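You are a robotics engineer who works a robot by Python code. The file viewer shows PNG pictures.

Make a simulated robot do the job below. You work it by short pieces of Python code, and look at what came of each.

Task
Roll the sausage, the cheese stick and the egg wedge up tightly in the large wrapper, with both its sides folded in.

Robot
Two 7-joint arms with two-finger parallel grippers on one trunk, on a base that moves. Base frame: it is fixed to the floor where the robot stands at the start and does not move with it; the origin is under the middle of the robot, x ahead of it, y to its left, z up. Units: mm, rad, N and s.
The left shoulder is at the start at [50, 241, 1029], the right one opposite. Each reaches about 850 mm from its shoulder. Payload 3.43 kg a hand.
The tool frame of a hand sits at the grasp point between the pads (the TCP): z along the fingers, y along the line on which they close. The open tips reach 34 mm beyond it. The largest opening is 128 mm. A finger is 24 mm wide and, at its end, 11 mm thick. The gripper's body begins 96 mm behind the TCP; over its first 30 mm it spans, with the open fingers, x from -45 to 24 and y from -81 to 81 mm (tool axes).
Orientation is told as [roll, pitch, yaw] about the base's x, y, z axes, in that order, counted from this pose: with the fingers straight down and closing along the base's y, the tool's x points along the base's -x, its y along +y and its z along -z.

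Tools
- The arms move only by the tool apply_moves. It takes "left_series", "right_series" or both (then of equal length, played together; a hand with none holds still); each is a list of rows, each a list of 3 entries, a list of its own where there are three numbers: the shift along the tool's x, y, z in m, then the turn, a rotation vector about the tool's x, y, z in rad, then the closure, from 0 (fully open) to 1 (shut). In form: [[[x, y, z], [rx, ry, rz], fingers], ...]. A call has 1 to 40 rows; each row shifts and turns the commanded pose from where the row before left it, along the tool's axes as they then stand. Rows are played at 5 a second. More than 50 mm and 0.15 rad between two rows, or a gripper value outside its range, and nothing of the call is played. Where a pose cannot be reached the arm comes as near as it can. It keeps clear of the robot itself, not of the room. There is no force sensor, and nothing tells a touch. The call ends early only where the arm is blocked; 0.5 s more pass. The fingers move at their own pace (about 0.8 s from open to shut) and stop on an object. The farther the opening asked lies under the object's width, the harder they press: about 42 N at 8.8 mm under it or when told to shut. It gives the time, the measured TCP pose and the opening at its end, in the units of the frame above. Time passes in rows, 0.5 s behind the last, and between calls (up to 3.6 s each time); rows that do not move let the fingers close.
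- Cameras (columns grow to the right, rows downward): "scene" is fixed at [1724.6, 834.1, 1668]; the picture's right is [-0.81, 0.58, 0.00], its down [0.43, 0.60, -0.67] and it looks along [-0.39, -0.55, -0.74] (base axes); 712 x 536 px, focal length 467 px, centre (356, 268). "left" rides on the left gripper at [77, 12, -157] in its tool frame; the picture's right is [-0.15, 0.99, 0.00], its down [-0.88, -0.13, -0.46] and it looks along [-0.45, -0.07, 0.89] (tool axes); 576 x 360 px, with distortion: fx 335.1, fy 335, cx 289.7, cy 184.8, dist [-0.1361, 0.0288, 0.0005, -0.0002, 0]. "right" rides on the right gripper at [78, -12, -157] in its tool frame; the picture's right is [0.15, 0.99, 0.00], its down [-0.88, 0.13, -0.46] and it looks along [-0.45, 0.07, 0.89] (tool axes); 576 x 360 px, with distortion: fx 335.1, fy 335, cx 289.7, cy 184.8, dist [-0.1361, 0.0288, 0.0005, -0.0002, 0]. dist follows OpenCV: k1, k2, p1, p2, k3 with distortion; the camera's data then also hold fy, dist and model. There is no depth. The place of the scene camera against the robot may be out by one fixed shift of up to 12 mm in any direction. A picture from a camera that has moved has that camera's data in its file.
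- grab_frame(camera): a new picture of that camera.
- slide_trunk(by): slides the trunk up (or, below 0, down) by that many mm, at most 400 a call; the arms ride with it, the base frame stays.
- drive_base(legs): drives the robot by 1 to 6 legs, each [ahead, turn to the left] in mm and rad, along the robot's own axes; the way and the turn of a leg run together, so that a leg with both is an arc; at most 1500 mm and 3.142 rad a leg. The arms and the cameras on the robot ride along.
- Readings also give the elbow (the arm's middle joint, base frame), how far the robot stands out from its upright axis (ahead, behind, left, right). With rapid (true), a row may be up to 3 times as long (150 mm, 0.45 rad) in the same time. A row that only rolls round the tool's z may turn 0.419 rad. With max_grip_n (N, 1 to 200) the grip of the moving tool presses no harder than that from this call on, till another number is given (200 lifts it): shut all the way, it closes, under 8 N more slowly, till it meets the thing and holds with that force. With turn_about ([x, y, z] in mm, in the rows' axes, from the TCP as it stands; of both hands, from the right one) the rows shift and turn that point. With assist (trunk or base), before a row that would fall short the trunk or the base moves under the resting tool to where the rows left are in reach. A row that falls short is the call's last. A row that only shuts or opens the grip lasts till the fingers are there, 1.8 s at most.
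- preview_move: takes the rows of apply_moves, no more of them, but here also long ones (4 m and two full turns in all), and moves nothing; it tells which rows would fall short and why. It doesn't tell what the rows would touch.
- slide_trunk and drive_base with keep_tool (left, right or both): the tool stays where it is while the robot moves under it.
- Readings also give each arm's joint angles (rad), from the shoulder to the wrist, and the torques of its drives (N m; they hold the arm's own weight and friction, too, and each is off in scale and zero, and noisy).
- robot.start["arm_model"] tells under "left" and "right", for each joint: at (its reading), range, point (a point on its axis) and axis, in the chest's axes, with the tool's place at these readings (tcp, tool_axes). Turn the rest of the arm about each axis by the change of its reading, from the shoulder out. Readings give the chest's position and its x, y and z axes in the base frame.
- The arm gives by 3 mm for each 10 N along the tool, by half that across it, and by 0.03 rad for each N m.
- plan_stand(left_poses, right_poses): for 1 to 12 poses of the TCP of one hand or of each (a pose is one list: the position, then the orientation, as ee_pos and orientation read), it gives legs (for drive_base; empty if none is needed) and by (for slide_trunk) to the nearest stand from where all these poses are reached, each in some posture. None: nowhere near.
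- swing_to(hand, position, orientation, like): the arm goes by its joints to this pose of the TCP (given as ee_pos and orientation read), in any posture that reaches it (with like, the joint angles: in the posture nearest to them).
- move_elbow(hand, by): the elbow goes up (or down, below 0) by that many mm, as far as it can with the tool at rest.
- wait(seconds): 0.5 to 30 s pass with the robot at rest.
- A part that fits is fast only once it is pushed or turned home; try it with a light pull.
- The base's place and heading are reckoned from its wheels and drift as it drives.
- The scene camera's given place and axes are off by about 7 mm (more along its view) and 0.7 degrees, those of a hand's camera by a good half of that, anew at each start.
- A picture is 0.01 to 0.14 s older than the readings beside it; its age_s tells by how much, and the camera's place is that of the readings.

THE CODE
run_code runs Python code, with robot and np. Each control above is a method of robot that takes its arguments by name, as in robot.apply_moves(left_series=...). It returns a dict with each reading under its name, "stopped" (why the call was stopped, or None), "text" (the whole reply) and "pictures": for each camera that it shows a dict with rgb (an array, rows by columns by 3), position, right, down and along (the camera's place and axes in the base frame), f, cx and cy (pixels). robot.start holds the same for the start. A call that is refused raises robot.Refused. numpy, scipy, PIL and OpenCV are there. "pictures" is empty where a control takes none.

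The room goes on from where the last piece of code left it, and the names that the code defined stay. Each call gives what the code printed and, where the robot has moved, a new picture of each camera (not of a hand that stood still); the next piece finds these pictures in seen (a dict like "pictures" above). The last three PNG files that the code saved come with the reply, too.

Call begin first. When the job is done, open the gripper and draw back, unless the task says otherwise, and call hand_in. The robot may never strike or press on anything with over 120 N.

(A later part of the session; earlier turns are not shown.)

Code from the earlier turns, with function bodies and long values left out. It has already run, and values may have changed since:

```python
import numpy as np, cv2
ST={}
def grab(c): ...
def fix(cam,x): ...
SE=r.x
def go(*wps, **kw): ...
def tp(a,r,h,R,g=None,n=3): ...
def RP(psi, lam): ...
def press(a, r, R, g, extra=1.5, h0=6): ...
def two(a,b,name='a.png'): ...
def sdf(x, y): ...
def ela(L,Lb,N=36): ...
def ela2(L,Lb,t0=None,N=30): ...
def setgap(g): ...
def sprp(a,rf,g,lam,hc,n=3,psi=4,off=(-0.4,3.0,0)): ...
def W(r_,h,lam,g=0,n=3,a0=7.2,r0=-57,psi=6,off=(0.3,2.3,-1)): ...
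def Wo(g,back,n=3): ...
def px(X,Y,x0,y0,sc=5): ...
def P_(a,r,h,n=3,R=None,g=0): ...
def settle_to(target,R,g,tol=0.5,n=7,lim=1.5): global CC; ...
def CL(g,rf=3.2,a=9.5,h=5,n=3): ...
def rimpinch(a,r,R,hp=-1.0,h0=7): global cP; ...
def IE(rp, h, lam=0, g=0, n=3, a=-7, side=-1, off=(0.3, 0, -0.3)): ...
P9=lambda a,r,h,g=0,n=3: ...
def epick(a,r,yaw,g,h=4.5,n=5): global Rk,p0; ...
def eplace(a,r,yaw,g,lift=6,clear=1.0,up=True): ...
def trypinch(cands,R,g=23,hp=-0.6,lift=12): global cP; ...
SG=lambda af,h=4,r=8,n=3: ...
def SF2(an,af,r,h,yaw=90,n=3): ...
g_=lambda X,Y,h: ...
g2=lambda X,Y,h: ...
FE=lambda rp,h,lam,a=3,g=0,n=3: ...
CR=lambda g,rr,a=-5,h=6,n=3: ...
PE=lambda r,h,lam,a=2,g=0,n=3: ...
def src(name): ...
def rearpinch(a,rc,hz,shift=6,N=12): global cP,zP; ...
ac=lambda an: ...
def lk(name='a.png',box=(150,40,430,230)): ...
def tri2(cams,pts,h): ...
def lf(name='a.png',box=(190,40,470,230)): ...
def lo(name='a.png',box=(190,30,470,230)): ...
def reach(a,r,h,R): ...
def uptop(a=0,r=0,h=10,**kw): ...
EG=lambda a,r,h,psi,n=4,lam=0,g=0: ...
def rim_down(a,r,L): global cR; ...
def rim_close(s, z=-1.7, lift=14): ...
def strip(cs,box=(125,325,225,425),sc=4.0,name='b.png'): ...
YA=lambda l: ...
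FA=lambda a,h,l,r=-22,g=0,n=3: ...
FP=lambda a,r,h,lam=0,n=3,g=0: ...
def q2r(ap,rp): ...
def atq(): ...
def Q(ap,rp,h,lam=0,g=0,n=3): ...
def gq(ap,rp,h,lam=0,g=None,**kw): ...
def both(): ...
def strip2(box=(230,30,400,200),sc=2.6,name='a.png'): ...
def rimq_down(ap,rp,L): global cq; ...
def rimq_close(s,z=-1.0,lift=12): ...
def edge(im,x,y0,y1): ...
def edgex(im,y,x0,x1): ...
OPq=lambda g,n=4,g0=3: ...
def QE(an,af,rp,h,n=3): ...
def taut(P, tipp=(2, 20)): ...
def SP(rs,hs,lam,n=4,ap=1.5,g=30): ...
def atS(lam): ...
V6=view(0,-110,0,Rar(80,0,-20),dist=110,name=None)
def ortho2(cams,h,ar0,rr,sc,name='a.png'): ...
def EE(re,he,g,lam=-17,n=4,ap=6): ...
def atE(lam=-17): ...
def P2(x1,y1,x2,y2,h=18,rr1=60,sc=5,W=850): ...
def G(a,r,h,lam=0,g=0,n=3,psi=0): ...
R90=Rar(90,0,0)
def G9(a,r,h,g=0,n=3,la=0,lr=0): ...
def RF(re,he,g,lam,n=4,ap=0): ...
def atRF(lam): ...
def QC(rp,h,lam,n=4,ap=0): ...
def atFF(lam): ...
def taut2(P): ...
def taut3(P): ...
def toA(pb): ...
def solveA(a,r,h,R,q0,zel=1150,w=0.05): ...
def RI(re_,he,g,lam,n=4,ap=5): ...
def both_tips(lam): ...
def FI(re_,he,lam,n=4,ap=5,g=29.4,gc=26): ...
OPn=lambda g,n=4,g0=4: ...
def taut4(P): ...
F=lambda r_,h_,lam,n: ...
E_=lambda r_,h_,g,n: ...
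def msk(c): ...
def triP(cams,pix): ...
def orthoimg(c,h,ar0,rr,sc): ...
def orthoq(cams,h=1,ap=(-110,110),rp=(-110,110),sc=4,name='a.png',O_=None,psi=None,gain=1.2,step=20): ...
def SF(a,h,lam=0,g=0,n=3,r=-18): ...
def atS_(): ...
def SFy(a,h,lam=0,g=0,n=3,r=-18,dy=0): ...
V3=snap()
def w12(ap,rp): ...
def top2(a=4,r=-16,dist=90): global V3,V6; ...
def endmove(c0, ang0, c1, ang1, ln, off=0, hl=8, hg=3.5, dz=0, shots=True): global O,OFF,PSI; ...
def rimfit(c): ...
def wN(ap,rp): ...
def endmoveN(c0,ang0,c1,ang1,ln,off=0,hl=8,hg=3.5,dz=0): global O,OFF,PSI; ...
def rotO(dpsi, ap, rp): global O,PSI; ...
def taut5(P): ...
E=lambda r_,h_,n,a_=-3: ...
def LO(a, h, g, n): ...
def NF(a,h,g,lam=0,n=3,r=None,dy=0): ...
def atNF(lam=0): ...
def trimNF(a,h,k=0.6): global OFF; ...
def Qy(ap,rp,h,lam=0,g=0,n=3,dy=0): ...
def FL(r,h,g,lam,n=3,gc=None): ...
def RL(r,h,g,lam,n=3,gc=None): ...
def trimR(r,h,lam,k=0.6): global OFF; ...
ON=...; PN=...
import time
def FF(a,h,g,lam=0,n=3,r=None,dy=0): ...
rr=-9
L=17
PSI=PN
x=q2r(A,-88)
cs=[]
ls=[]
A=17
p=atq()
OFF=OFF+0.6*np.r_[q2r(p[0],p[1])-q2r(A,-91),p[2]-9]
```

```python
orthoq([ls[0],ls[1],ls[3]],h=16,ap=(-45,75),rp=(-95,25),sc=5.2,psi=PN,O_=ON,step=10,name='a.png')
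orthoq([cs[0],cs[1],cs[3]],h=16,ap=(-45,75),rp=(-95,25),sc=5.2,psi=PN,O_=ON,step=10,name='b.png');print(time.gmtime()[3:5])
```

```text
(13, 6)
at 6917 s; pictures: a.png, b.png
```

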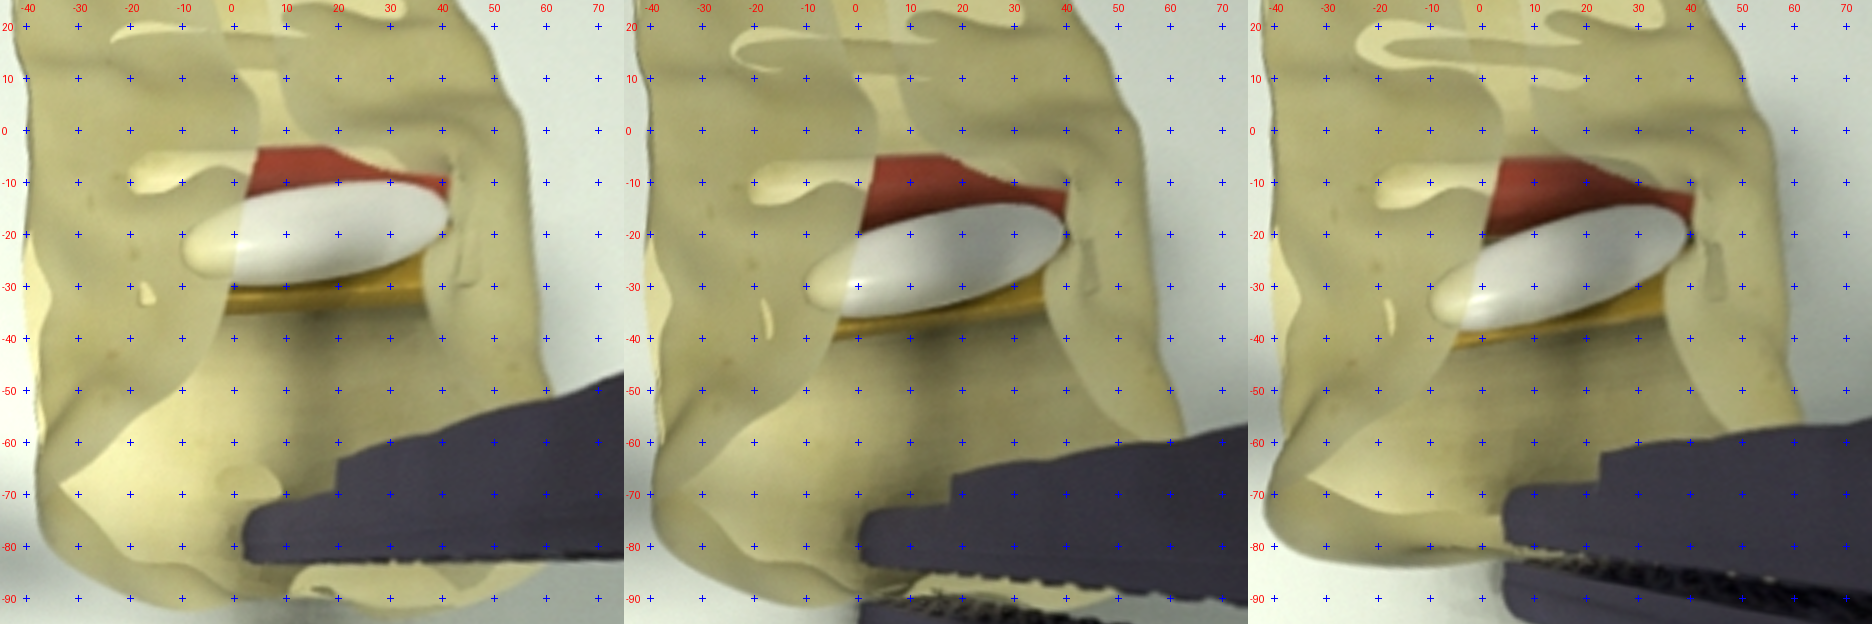

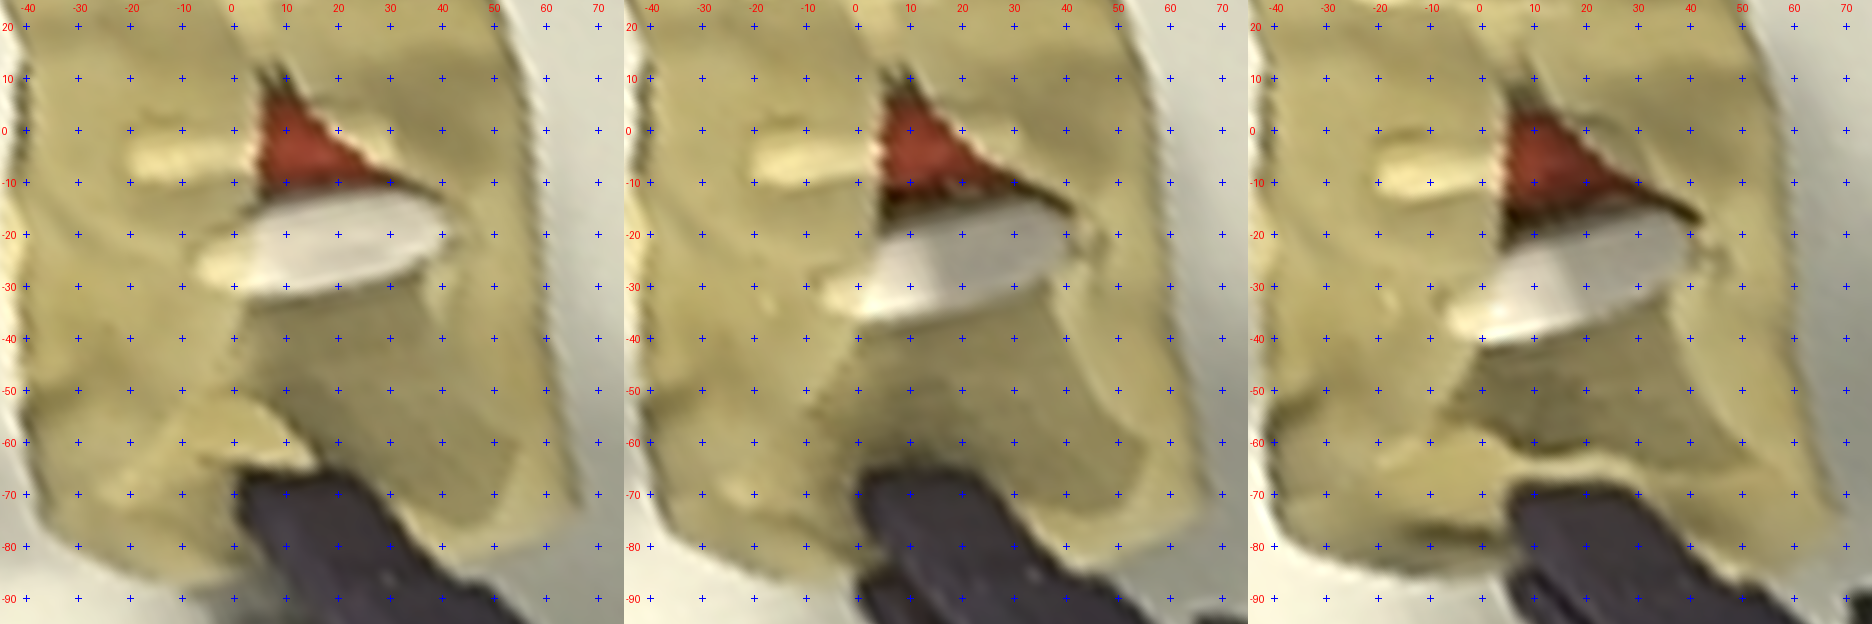

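```python
cs=[];ls=[];A=17
OFF=OFF+0.6*np.r_[0,0,1.5]
go(Q(A,-73,27,-4,0,3),Q(A,-62,39,-9,0,3),quiet=True,max_grip_n=15);p=atq();print(p);both()
OFF=OFF+0.6*np.r_[q2r(p[0],p[1])-q2r(A,-62),p[2]-39]
go(Q(A,-48,46.5,-14,0,3),Q(A,-34,49,-18,0,3),quiet=True);p=atq();print(p);both()
OFF=OFF+0.6*np.r_[q2r(p[0],p[1])-q2r(A,-34),p[2]-49]
go(Q(A,-22,47.5,-22,0,3),quiet=True);p=atq();print(p,ST['left_finger_gap']);both()
strip(ls,box=(220,30,420,230),sc=3,name='a.png');strip(cs,box=(135,310,235,400),name='b.png',sc=6)
orthoq(ls,h=16,ap=(-45,75),rp=(-85,35),sc=5.2,psi=PN,O_=ON,step=10,name='c.png')
```

```text
[ 16.9 -61.7  40. ]
[ 16.3 -35.5  48.4]
[ 15.8 -21.5  47.3] 2.3
at 6921 s; pictures: scene, left, a.png, b.png, c.png
```

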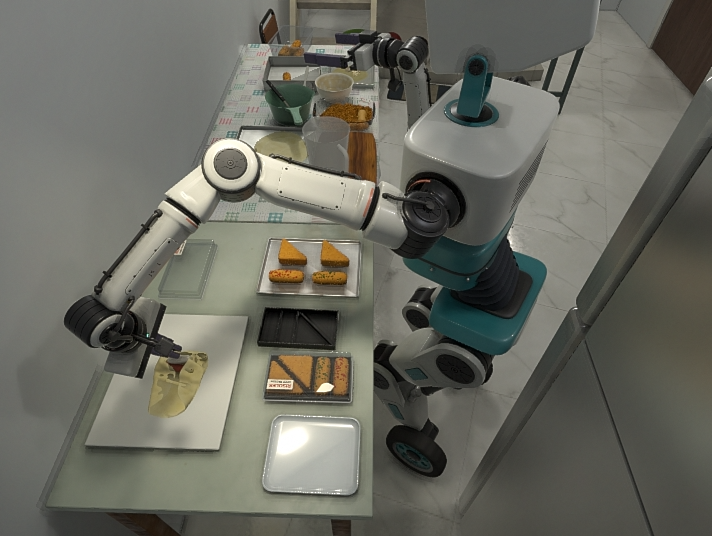

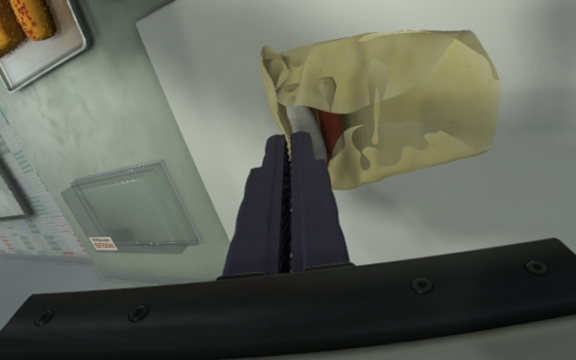

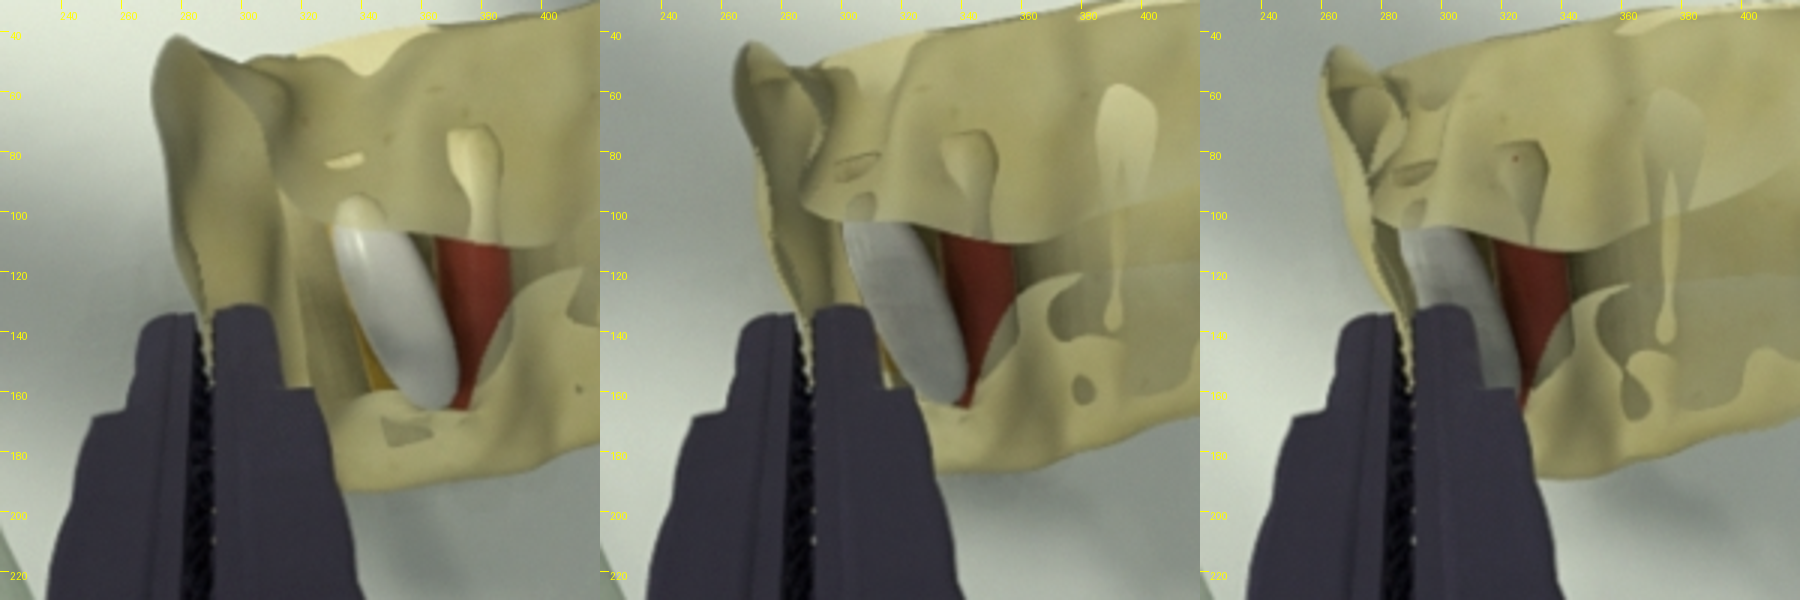

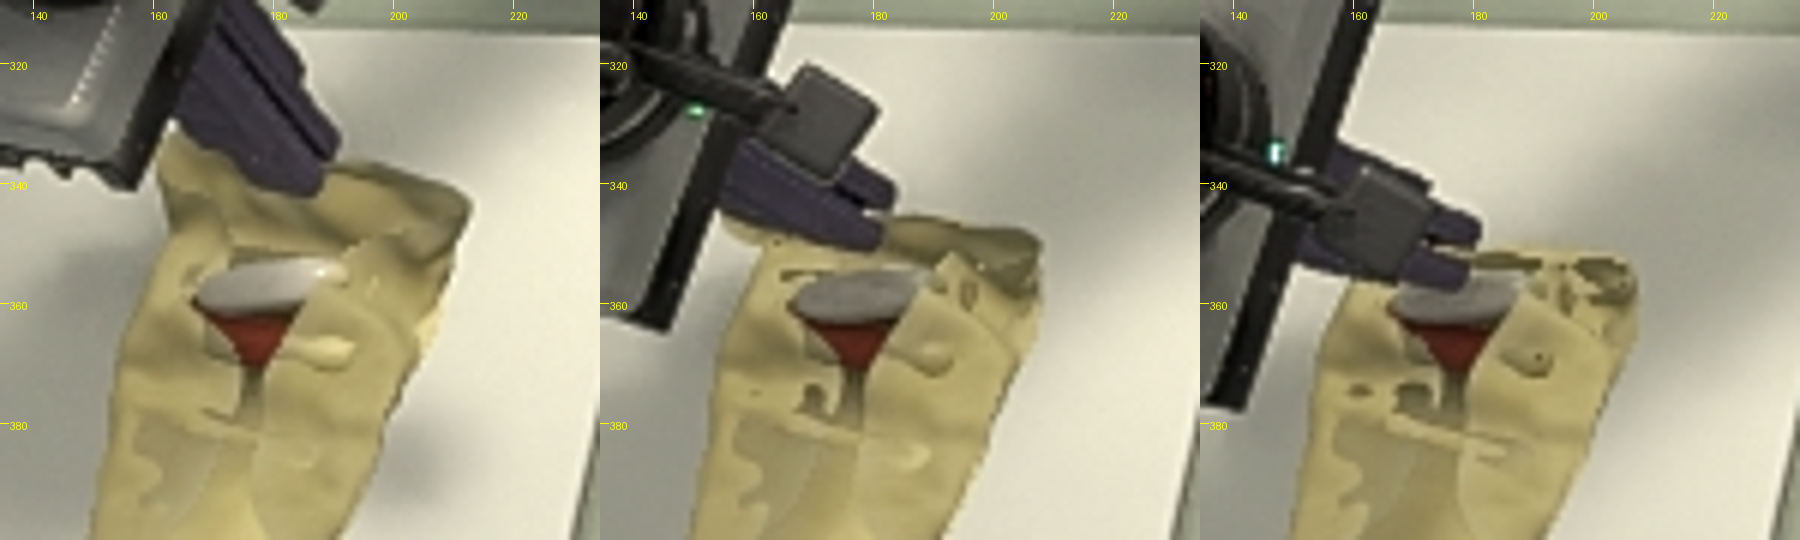

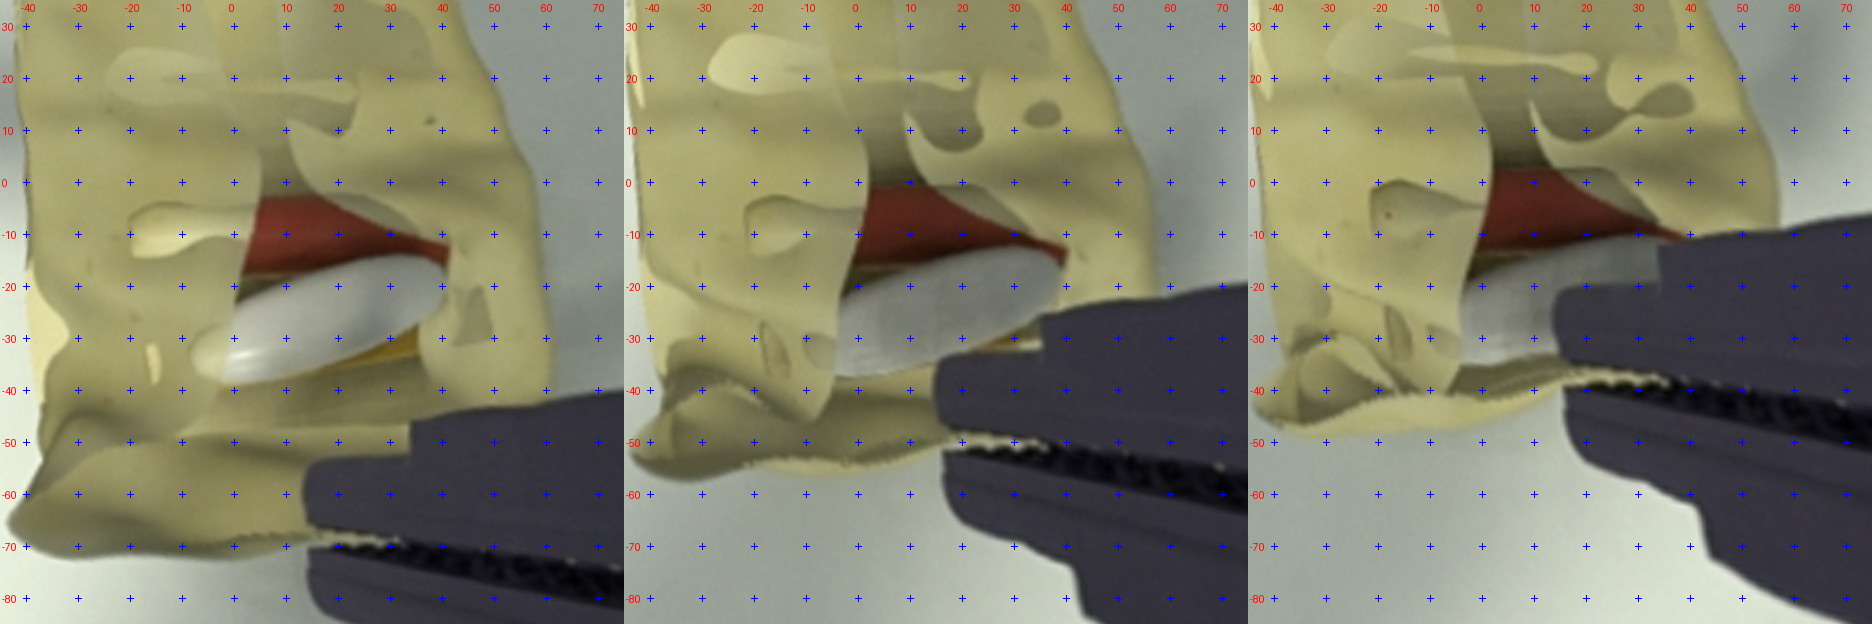

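```python
cs=[];ls=[];A=16
go(Qy(A,-21,51,-22,0,3,-4),quiet=True,max_grip_n=15);p=atq();print(p);both()
go(Qy(A,-18,53,-22,0,4,-8),quiet=True);p=atq();print(p);both()
go(Qy(A,-12,49,-23,0,4,-9),quiet=True);p=atq();print(p,ST['left_finger_gap']);both()
strip(ls,box=(220,30,420,230),sc=3,name='a.png');strip(cs,box=(135,320,235,410),name='b.png',sc=6)
orthoq(ls,h=16,ap=(-45,75),rp=(-65,45),sc=5.2,psi=PN,O_=ON,step=10,name='c.png')
```

```text
[ 16.2 -19.7  49.7]
[ 15.7 -17.8  51.6]
[ 15.1 -12.   47.9] 2.3
at 6924 s; pictures: scene, left, a.png, b.png, c.png
```

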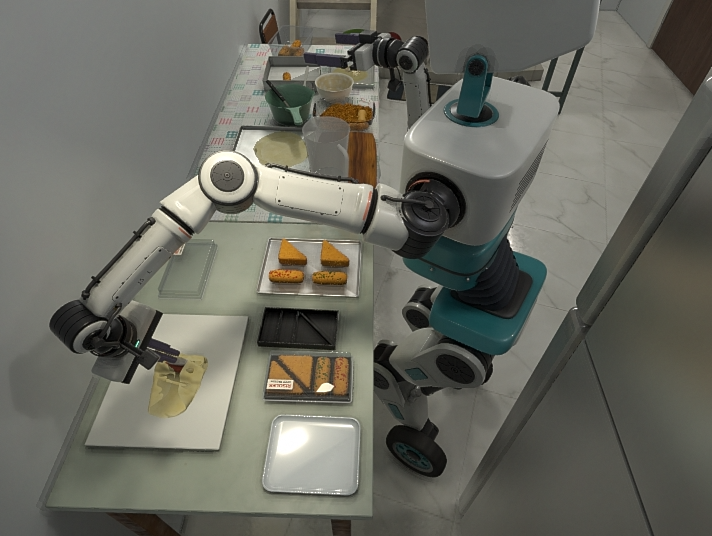

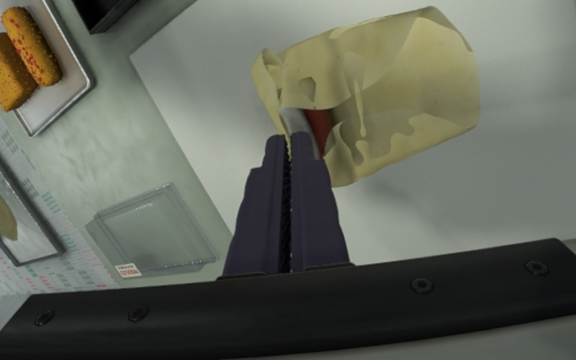

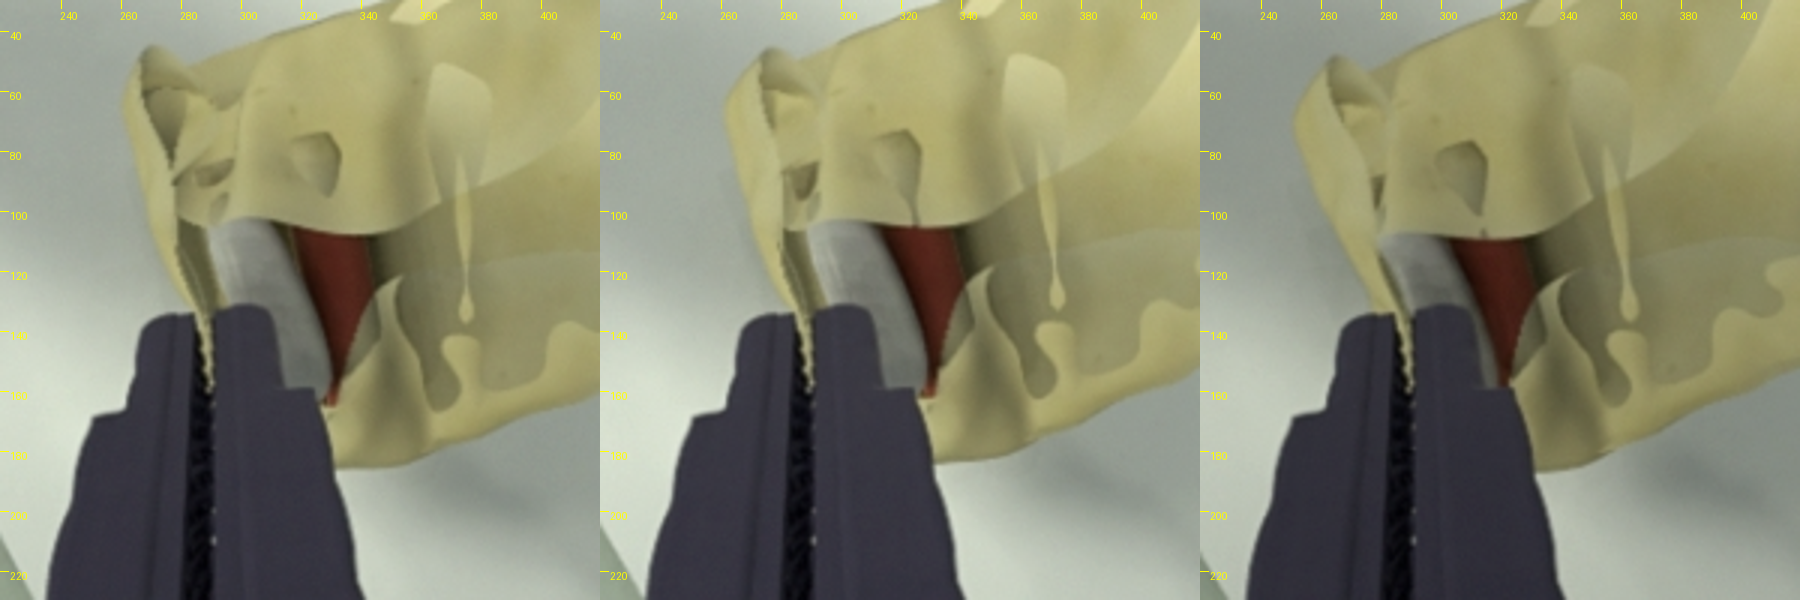

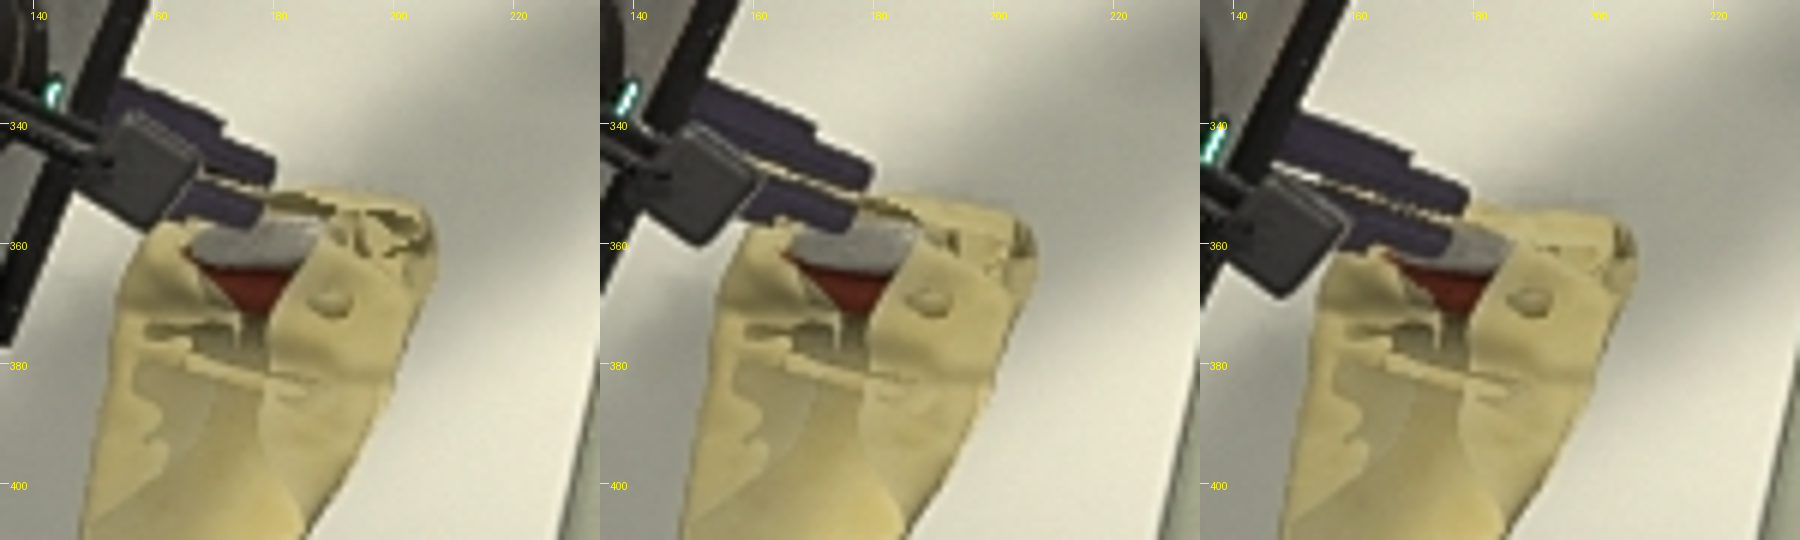

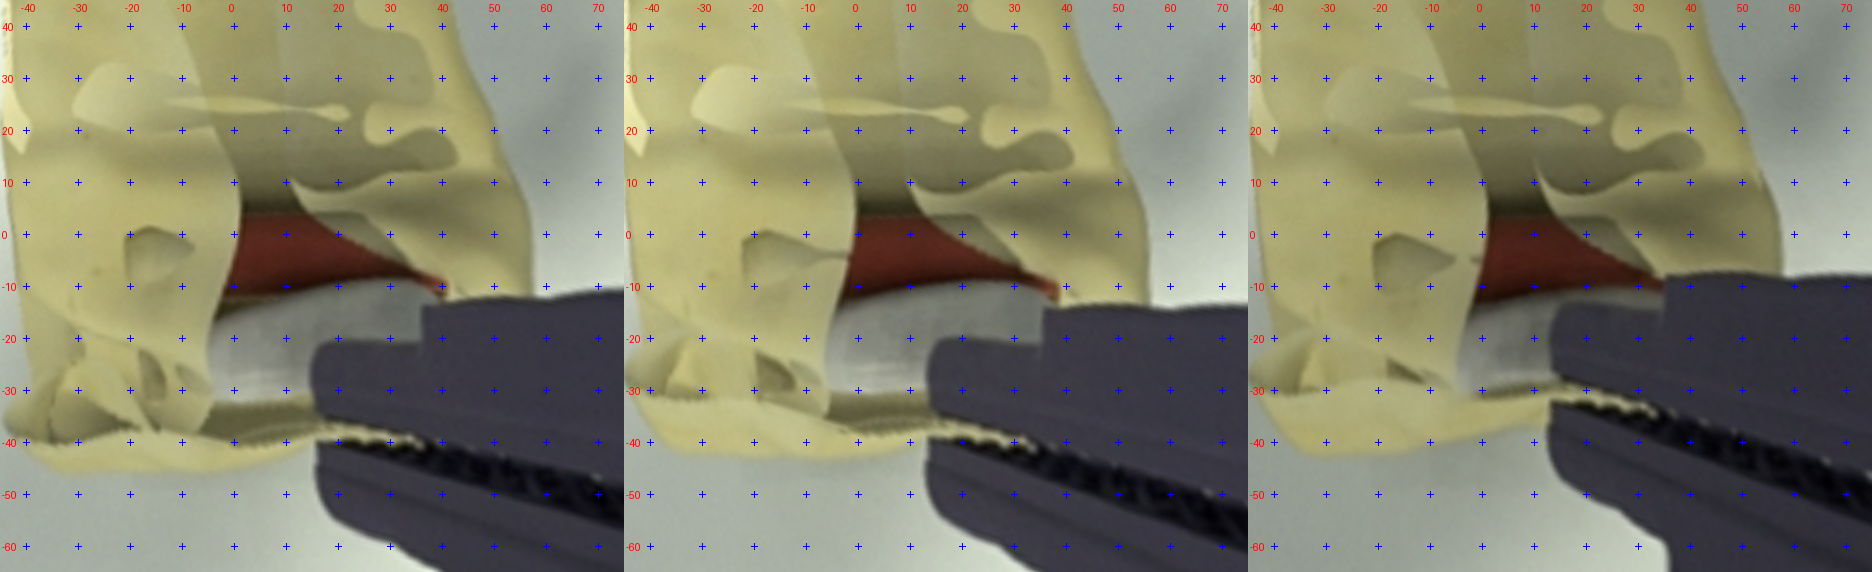

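```python
cs=[];ls=[];A=16
OFF=OFF+0.6*np.r_[q2r(15.1,-12)-q2r(16,-12),-1.1]
go(Qy(A,-4,42,-25,0,4,-8),quiet=True,max_grip_n=15);p=atq();print(p);both()
go(Qy(A,2,34.5,-27,0,4,-7),quiet=True);p=atq();print(p);both()
OFF=OFF+0.6*np.r_[q2r(p[0],p[1])-q2r(A,2),p[2]-34.5]
go(Qy(A,5.5,26,-28,0,4,-6),quiet=True);p=atq();print(p,ST['left_finger_gap']);both()
strip(ls,box=(220,30,420,230),sc=3,name='a.png');strip(cs,box=(135,320,235,410),name='b.png',sc=6)
orthoq(ls,h=16,ap=(-45,75),rp=(-65,45),sc=5.2,psi=PN,O_=ON,step=10,name='c.png');print(ST['left_elbow'])
```

```text
[15.8 -3.4 41. ]
[15.6  2.  34. ]
[16.3  6.4 25.9] 2.3
[1572.3, 266.5, 1165.0]
at 6928 s; pictures: scene, left, a.png, b.png, c.png
```

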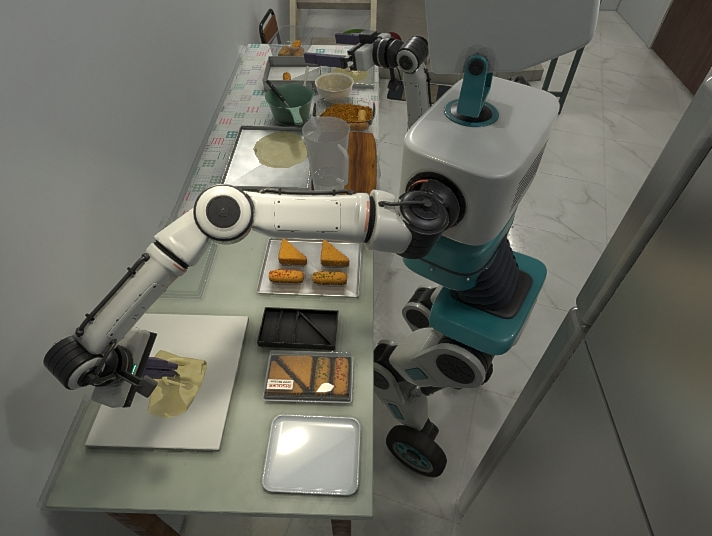

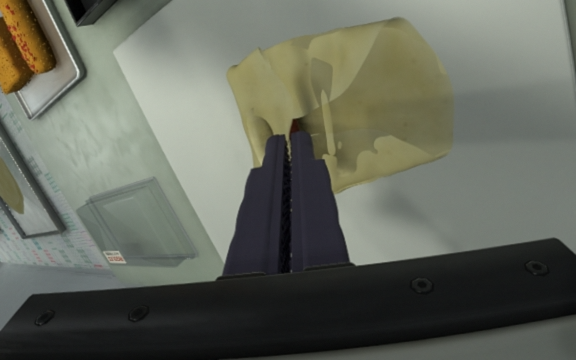

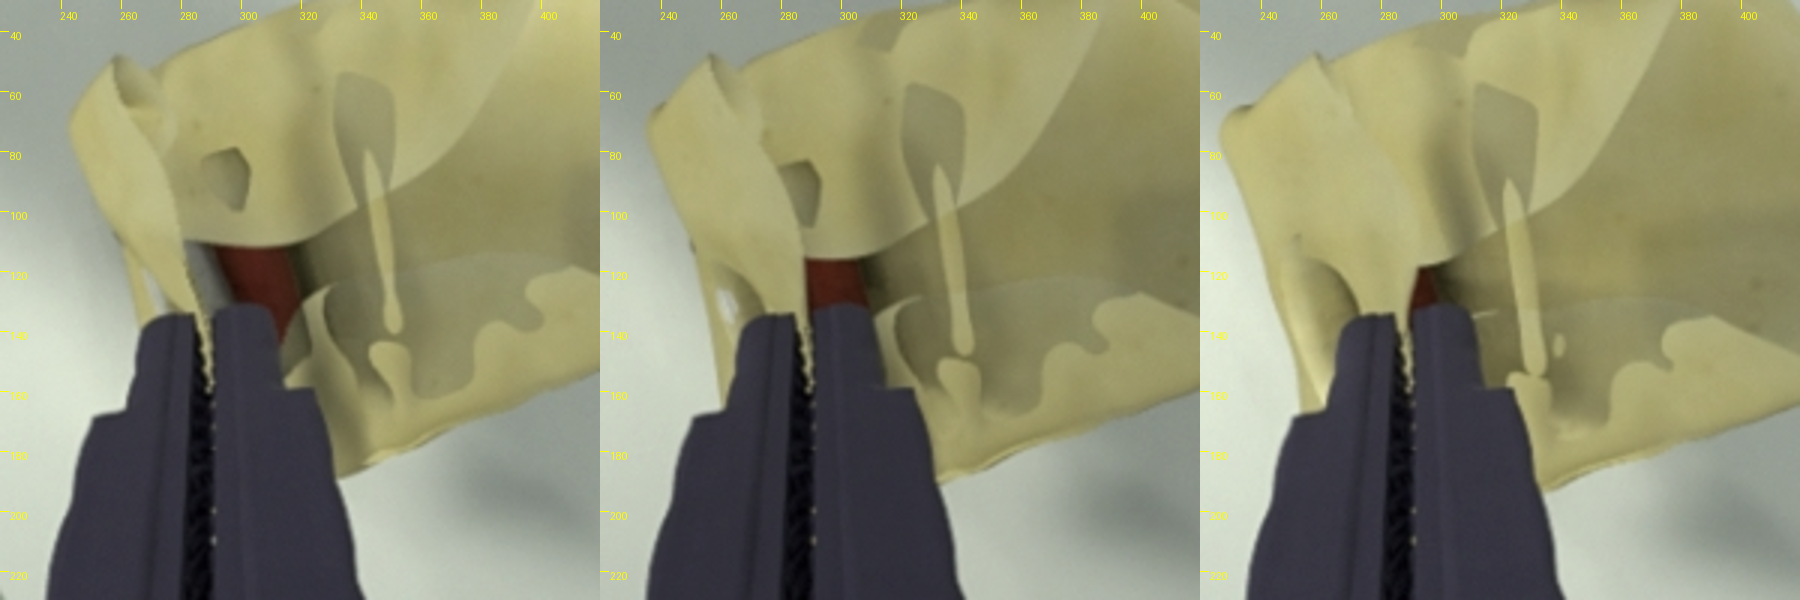

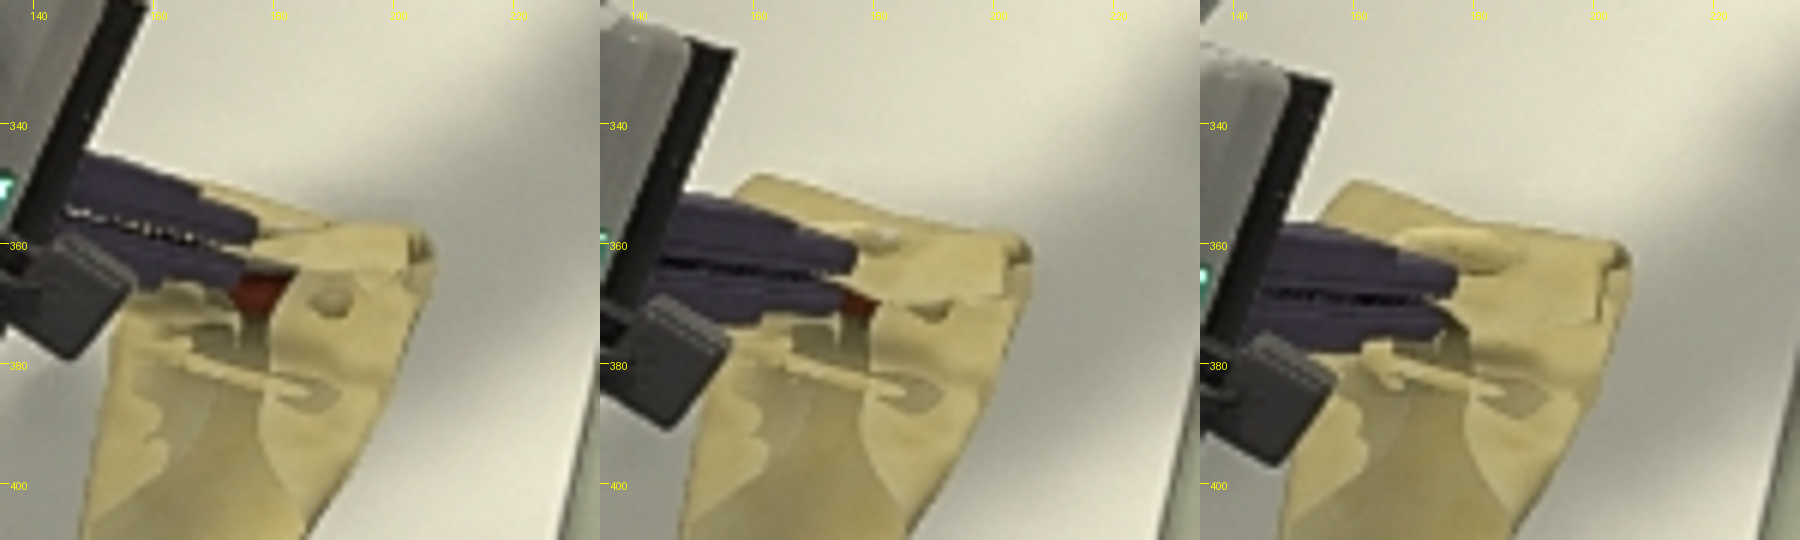

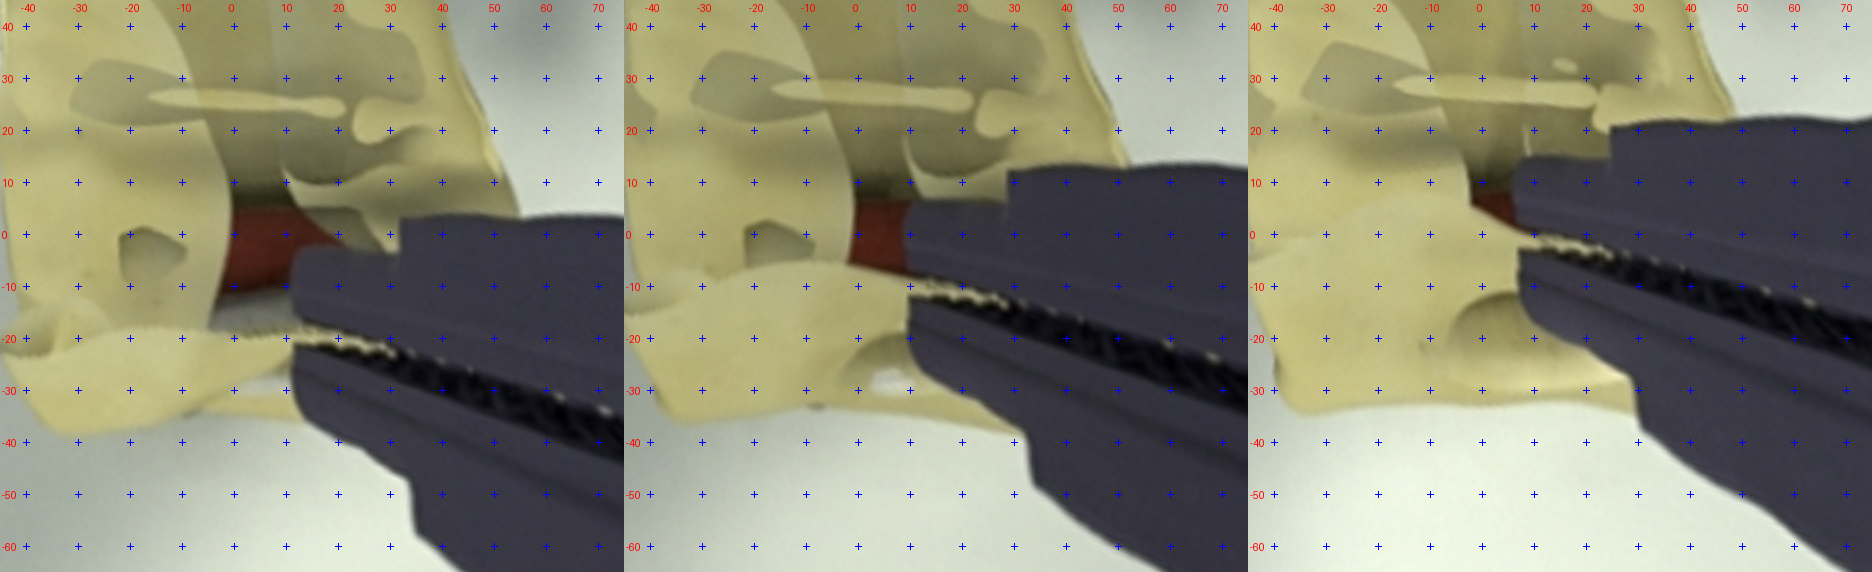

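```python
cs=[];ls=[];A=16;L=-28;l=np.radians(L)
go(Qy(A,7.5,21.5,L,0,5,2),quiet=True,max_grip_n=15);p=atq();print(p);both()
def RF_(r,h,g,n=3): return Qy(A,r-g/2*np.cos(l),h-g/2*np.sin(l),L,g,n,2)
go(RF_(8.5,21,9),RF_(8.5,21,9),quiet=True,max_grip_n=200);print(atq(),ST['left_finger_gap']);both()
go(RF_(12.5,25,9),RF_(18,33,9),quiet=True);both()
go(Qy(A,22,58,-15,9,4,0),quiet=True);both()
strip(ls,box=(200,30,400,230),sc=2.3,name='a.png');strip(cs,box=(135,330,225,420),name='b.png',sc=5)
orthoq([ls[-1],cs[-1]],h=8,ap=(-55,80),rp=(-55,110),sc=5.2,psi=PN,O_=ON,step=10,name='c.png');print(ST['left_elbow'])
```

```text
[16.2  7.5 21.8]
[17.1  5.9 22.8] 8.4
[1531.0, 223.5, 1199.6]
at 6934 s; pictures: scene, left, a.png, b.png, c.png
```

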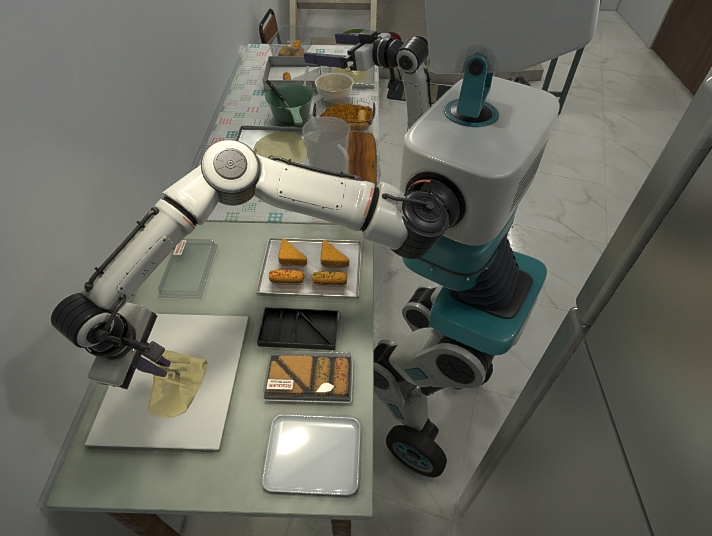

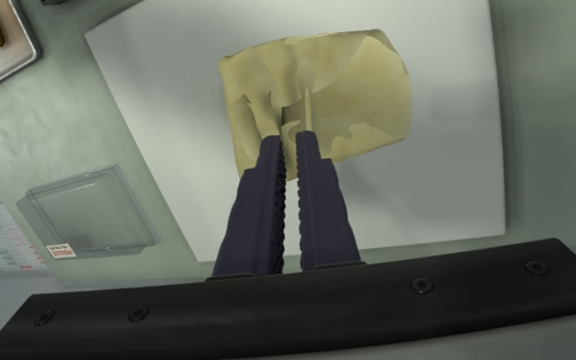

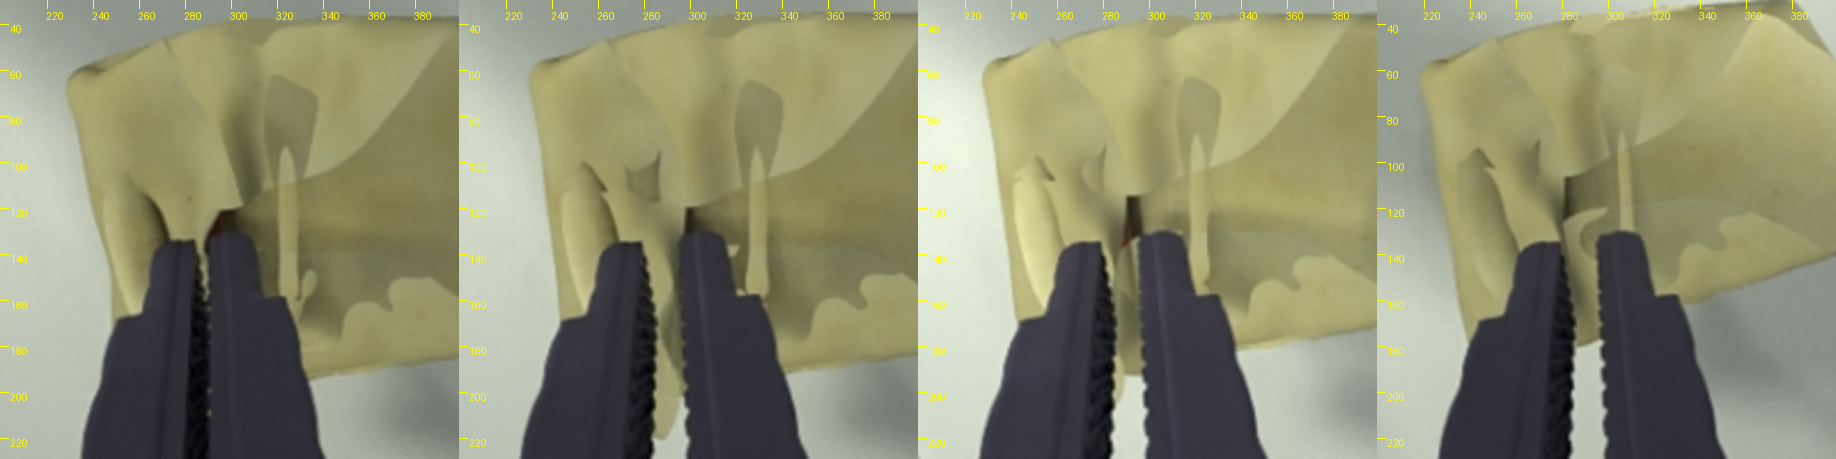

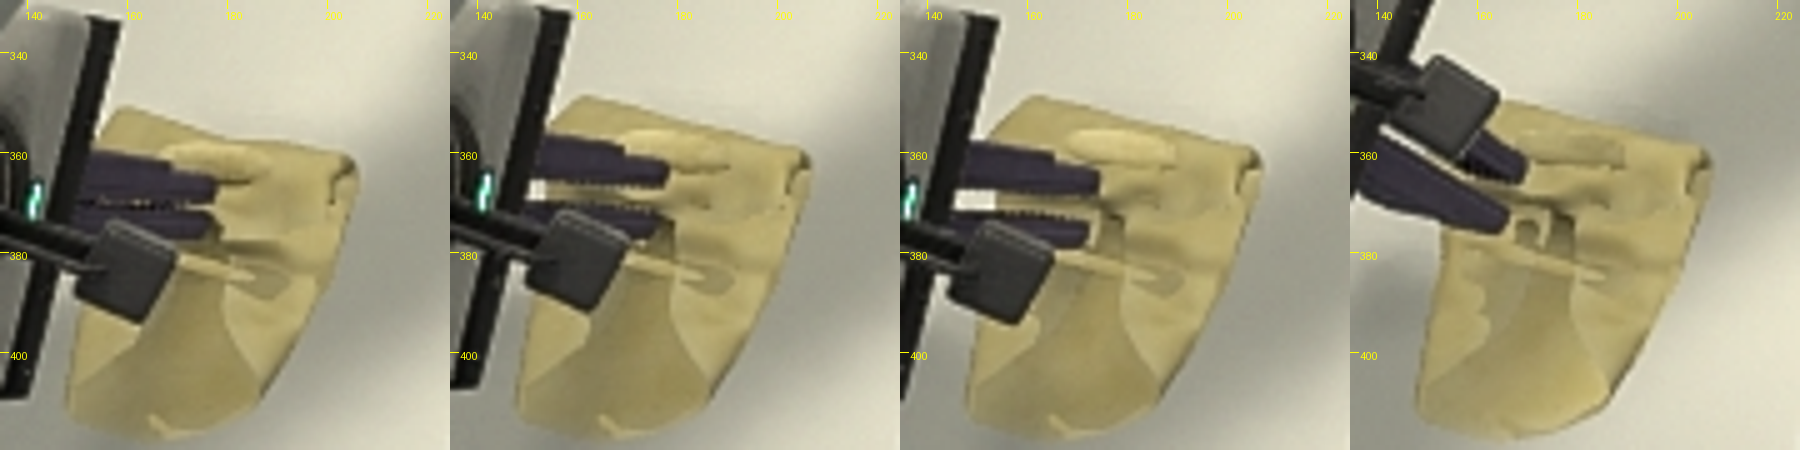

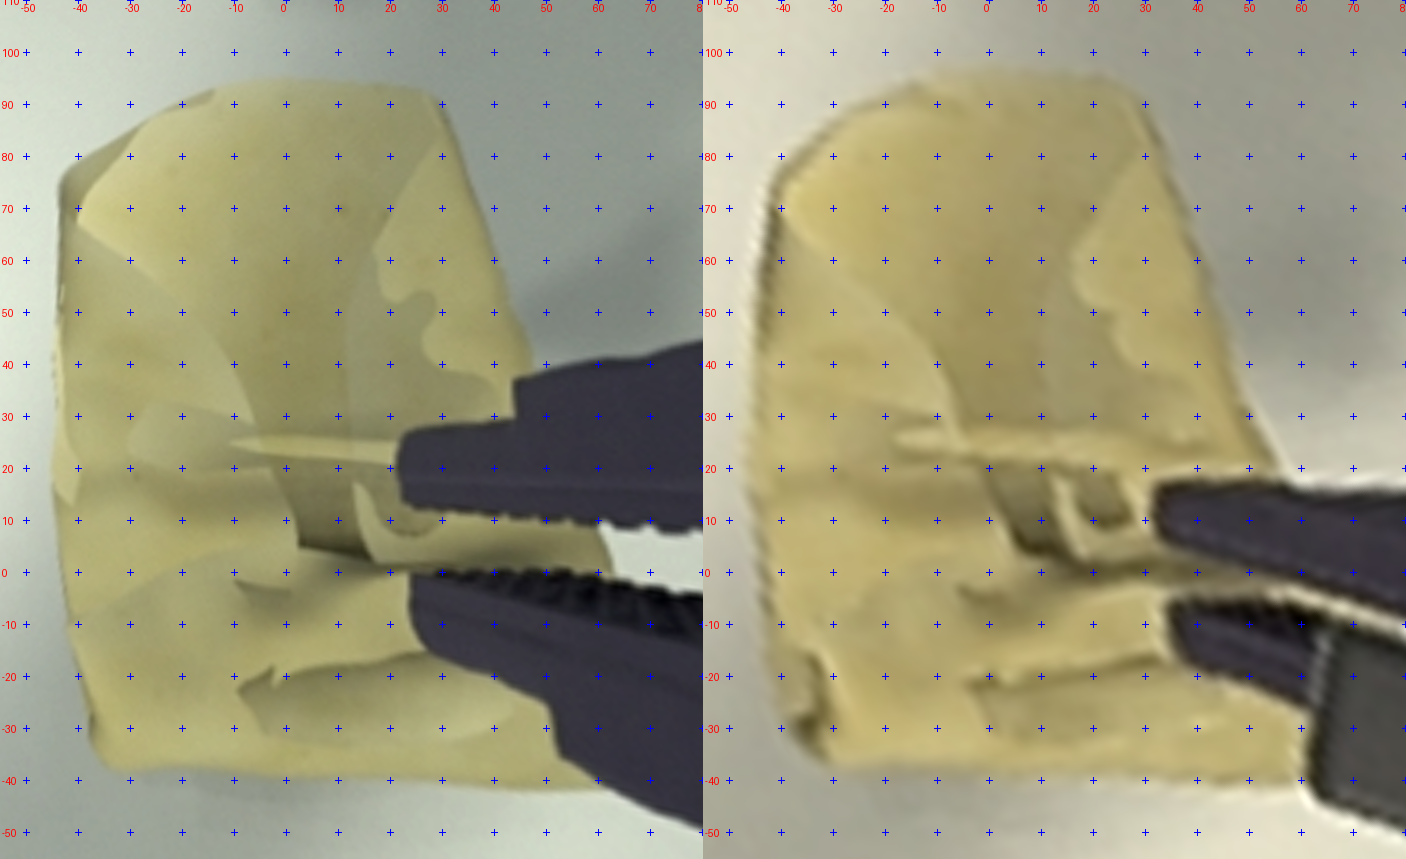

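```python
A=11
go(Q(A,70,58,-3,24,6),quiet=True,max_grip_n=200)
rimq_down(A,95,-3)
cs=[];ls=[];both()
print(ST['left_elbow'])
strip(ls,box=(100,20,400,250),sc=3.2,name='a.png')
orthoq([ls[0],cs[0]],h=1.3,ap=(-55,80),rp=(-55,115),sc=5.2,psi=PN,O_=ON,step=10,name='b.png');strip(cs,box=(135,330,225,430),name='c.png',sc=8);print(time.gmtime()[3:5])
```

```text
gap set 23.4
at [-5.1 80.2 17. ] off [-3.7  0.6 -3.1] gap 23.4
 q [ 9.9 96.2 17. ]
at [-2.7 78.1  8.6] off [-1.  -1.  -2.9] gap 23.4
 q [12.3 94.1  8.6]
[1544.0, 226.4, 1164.6]
(13, 9)
at 6940 s; pictures: scene, left, a.png, b.png, c.png
```

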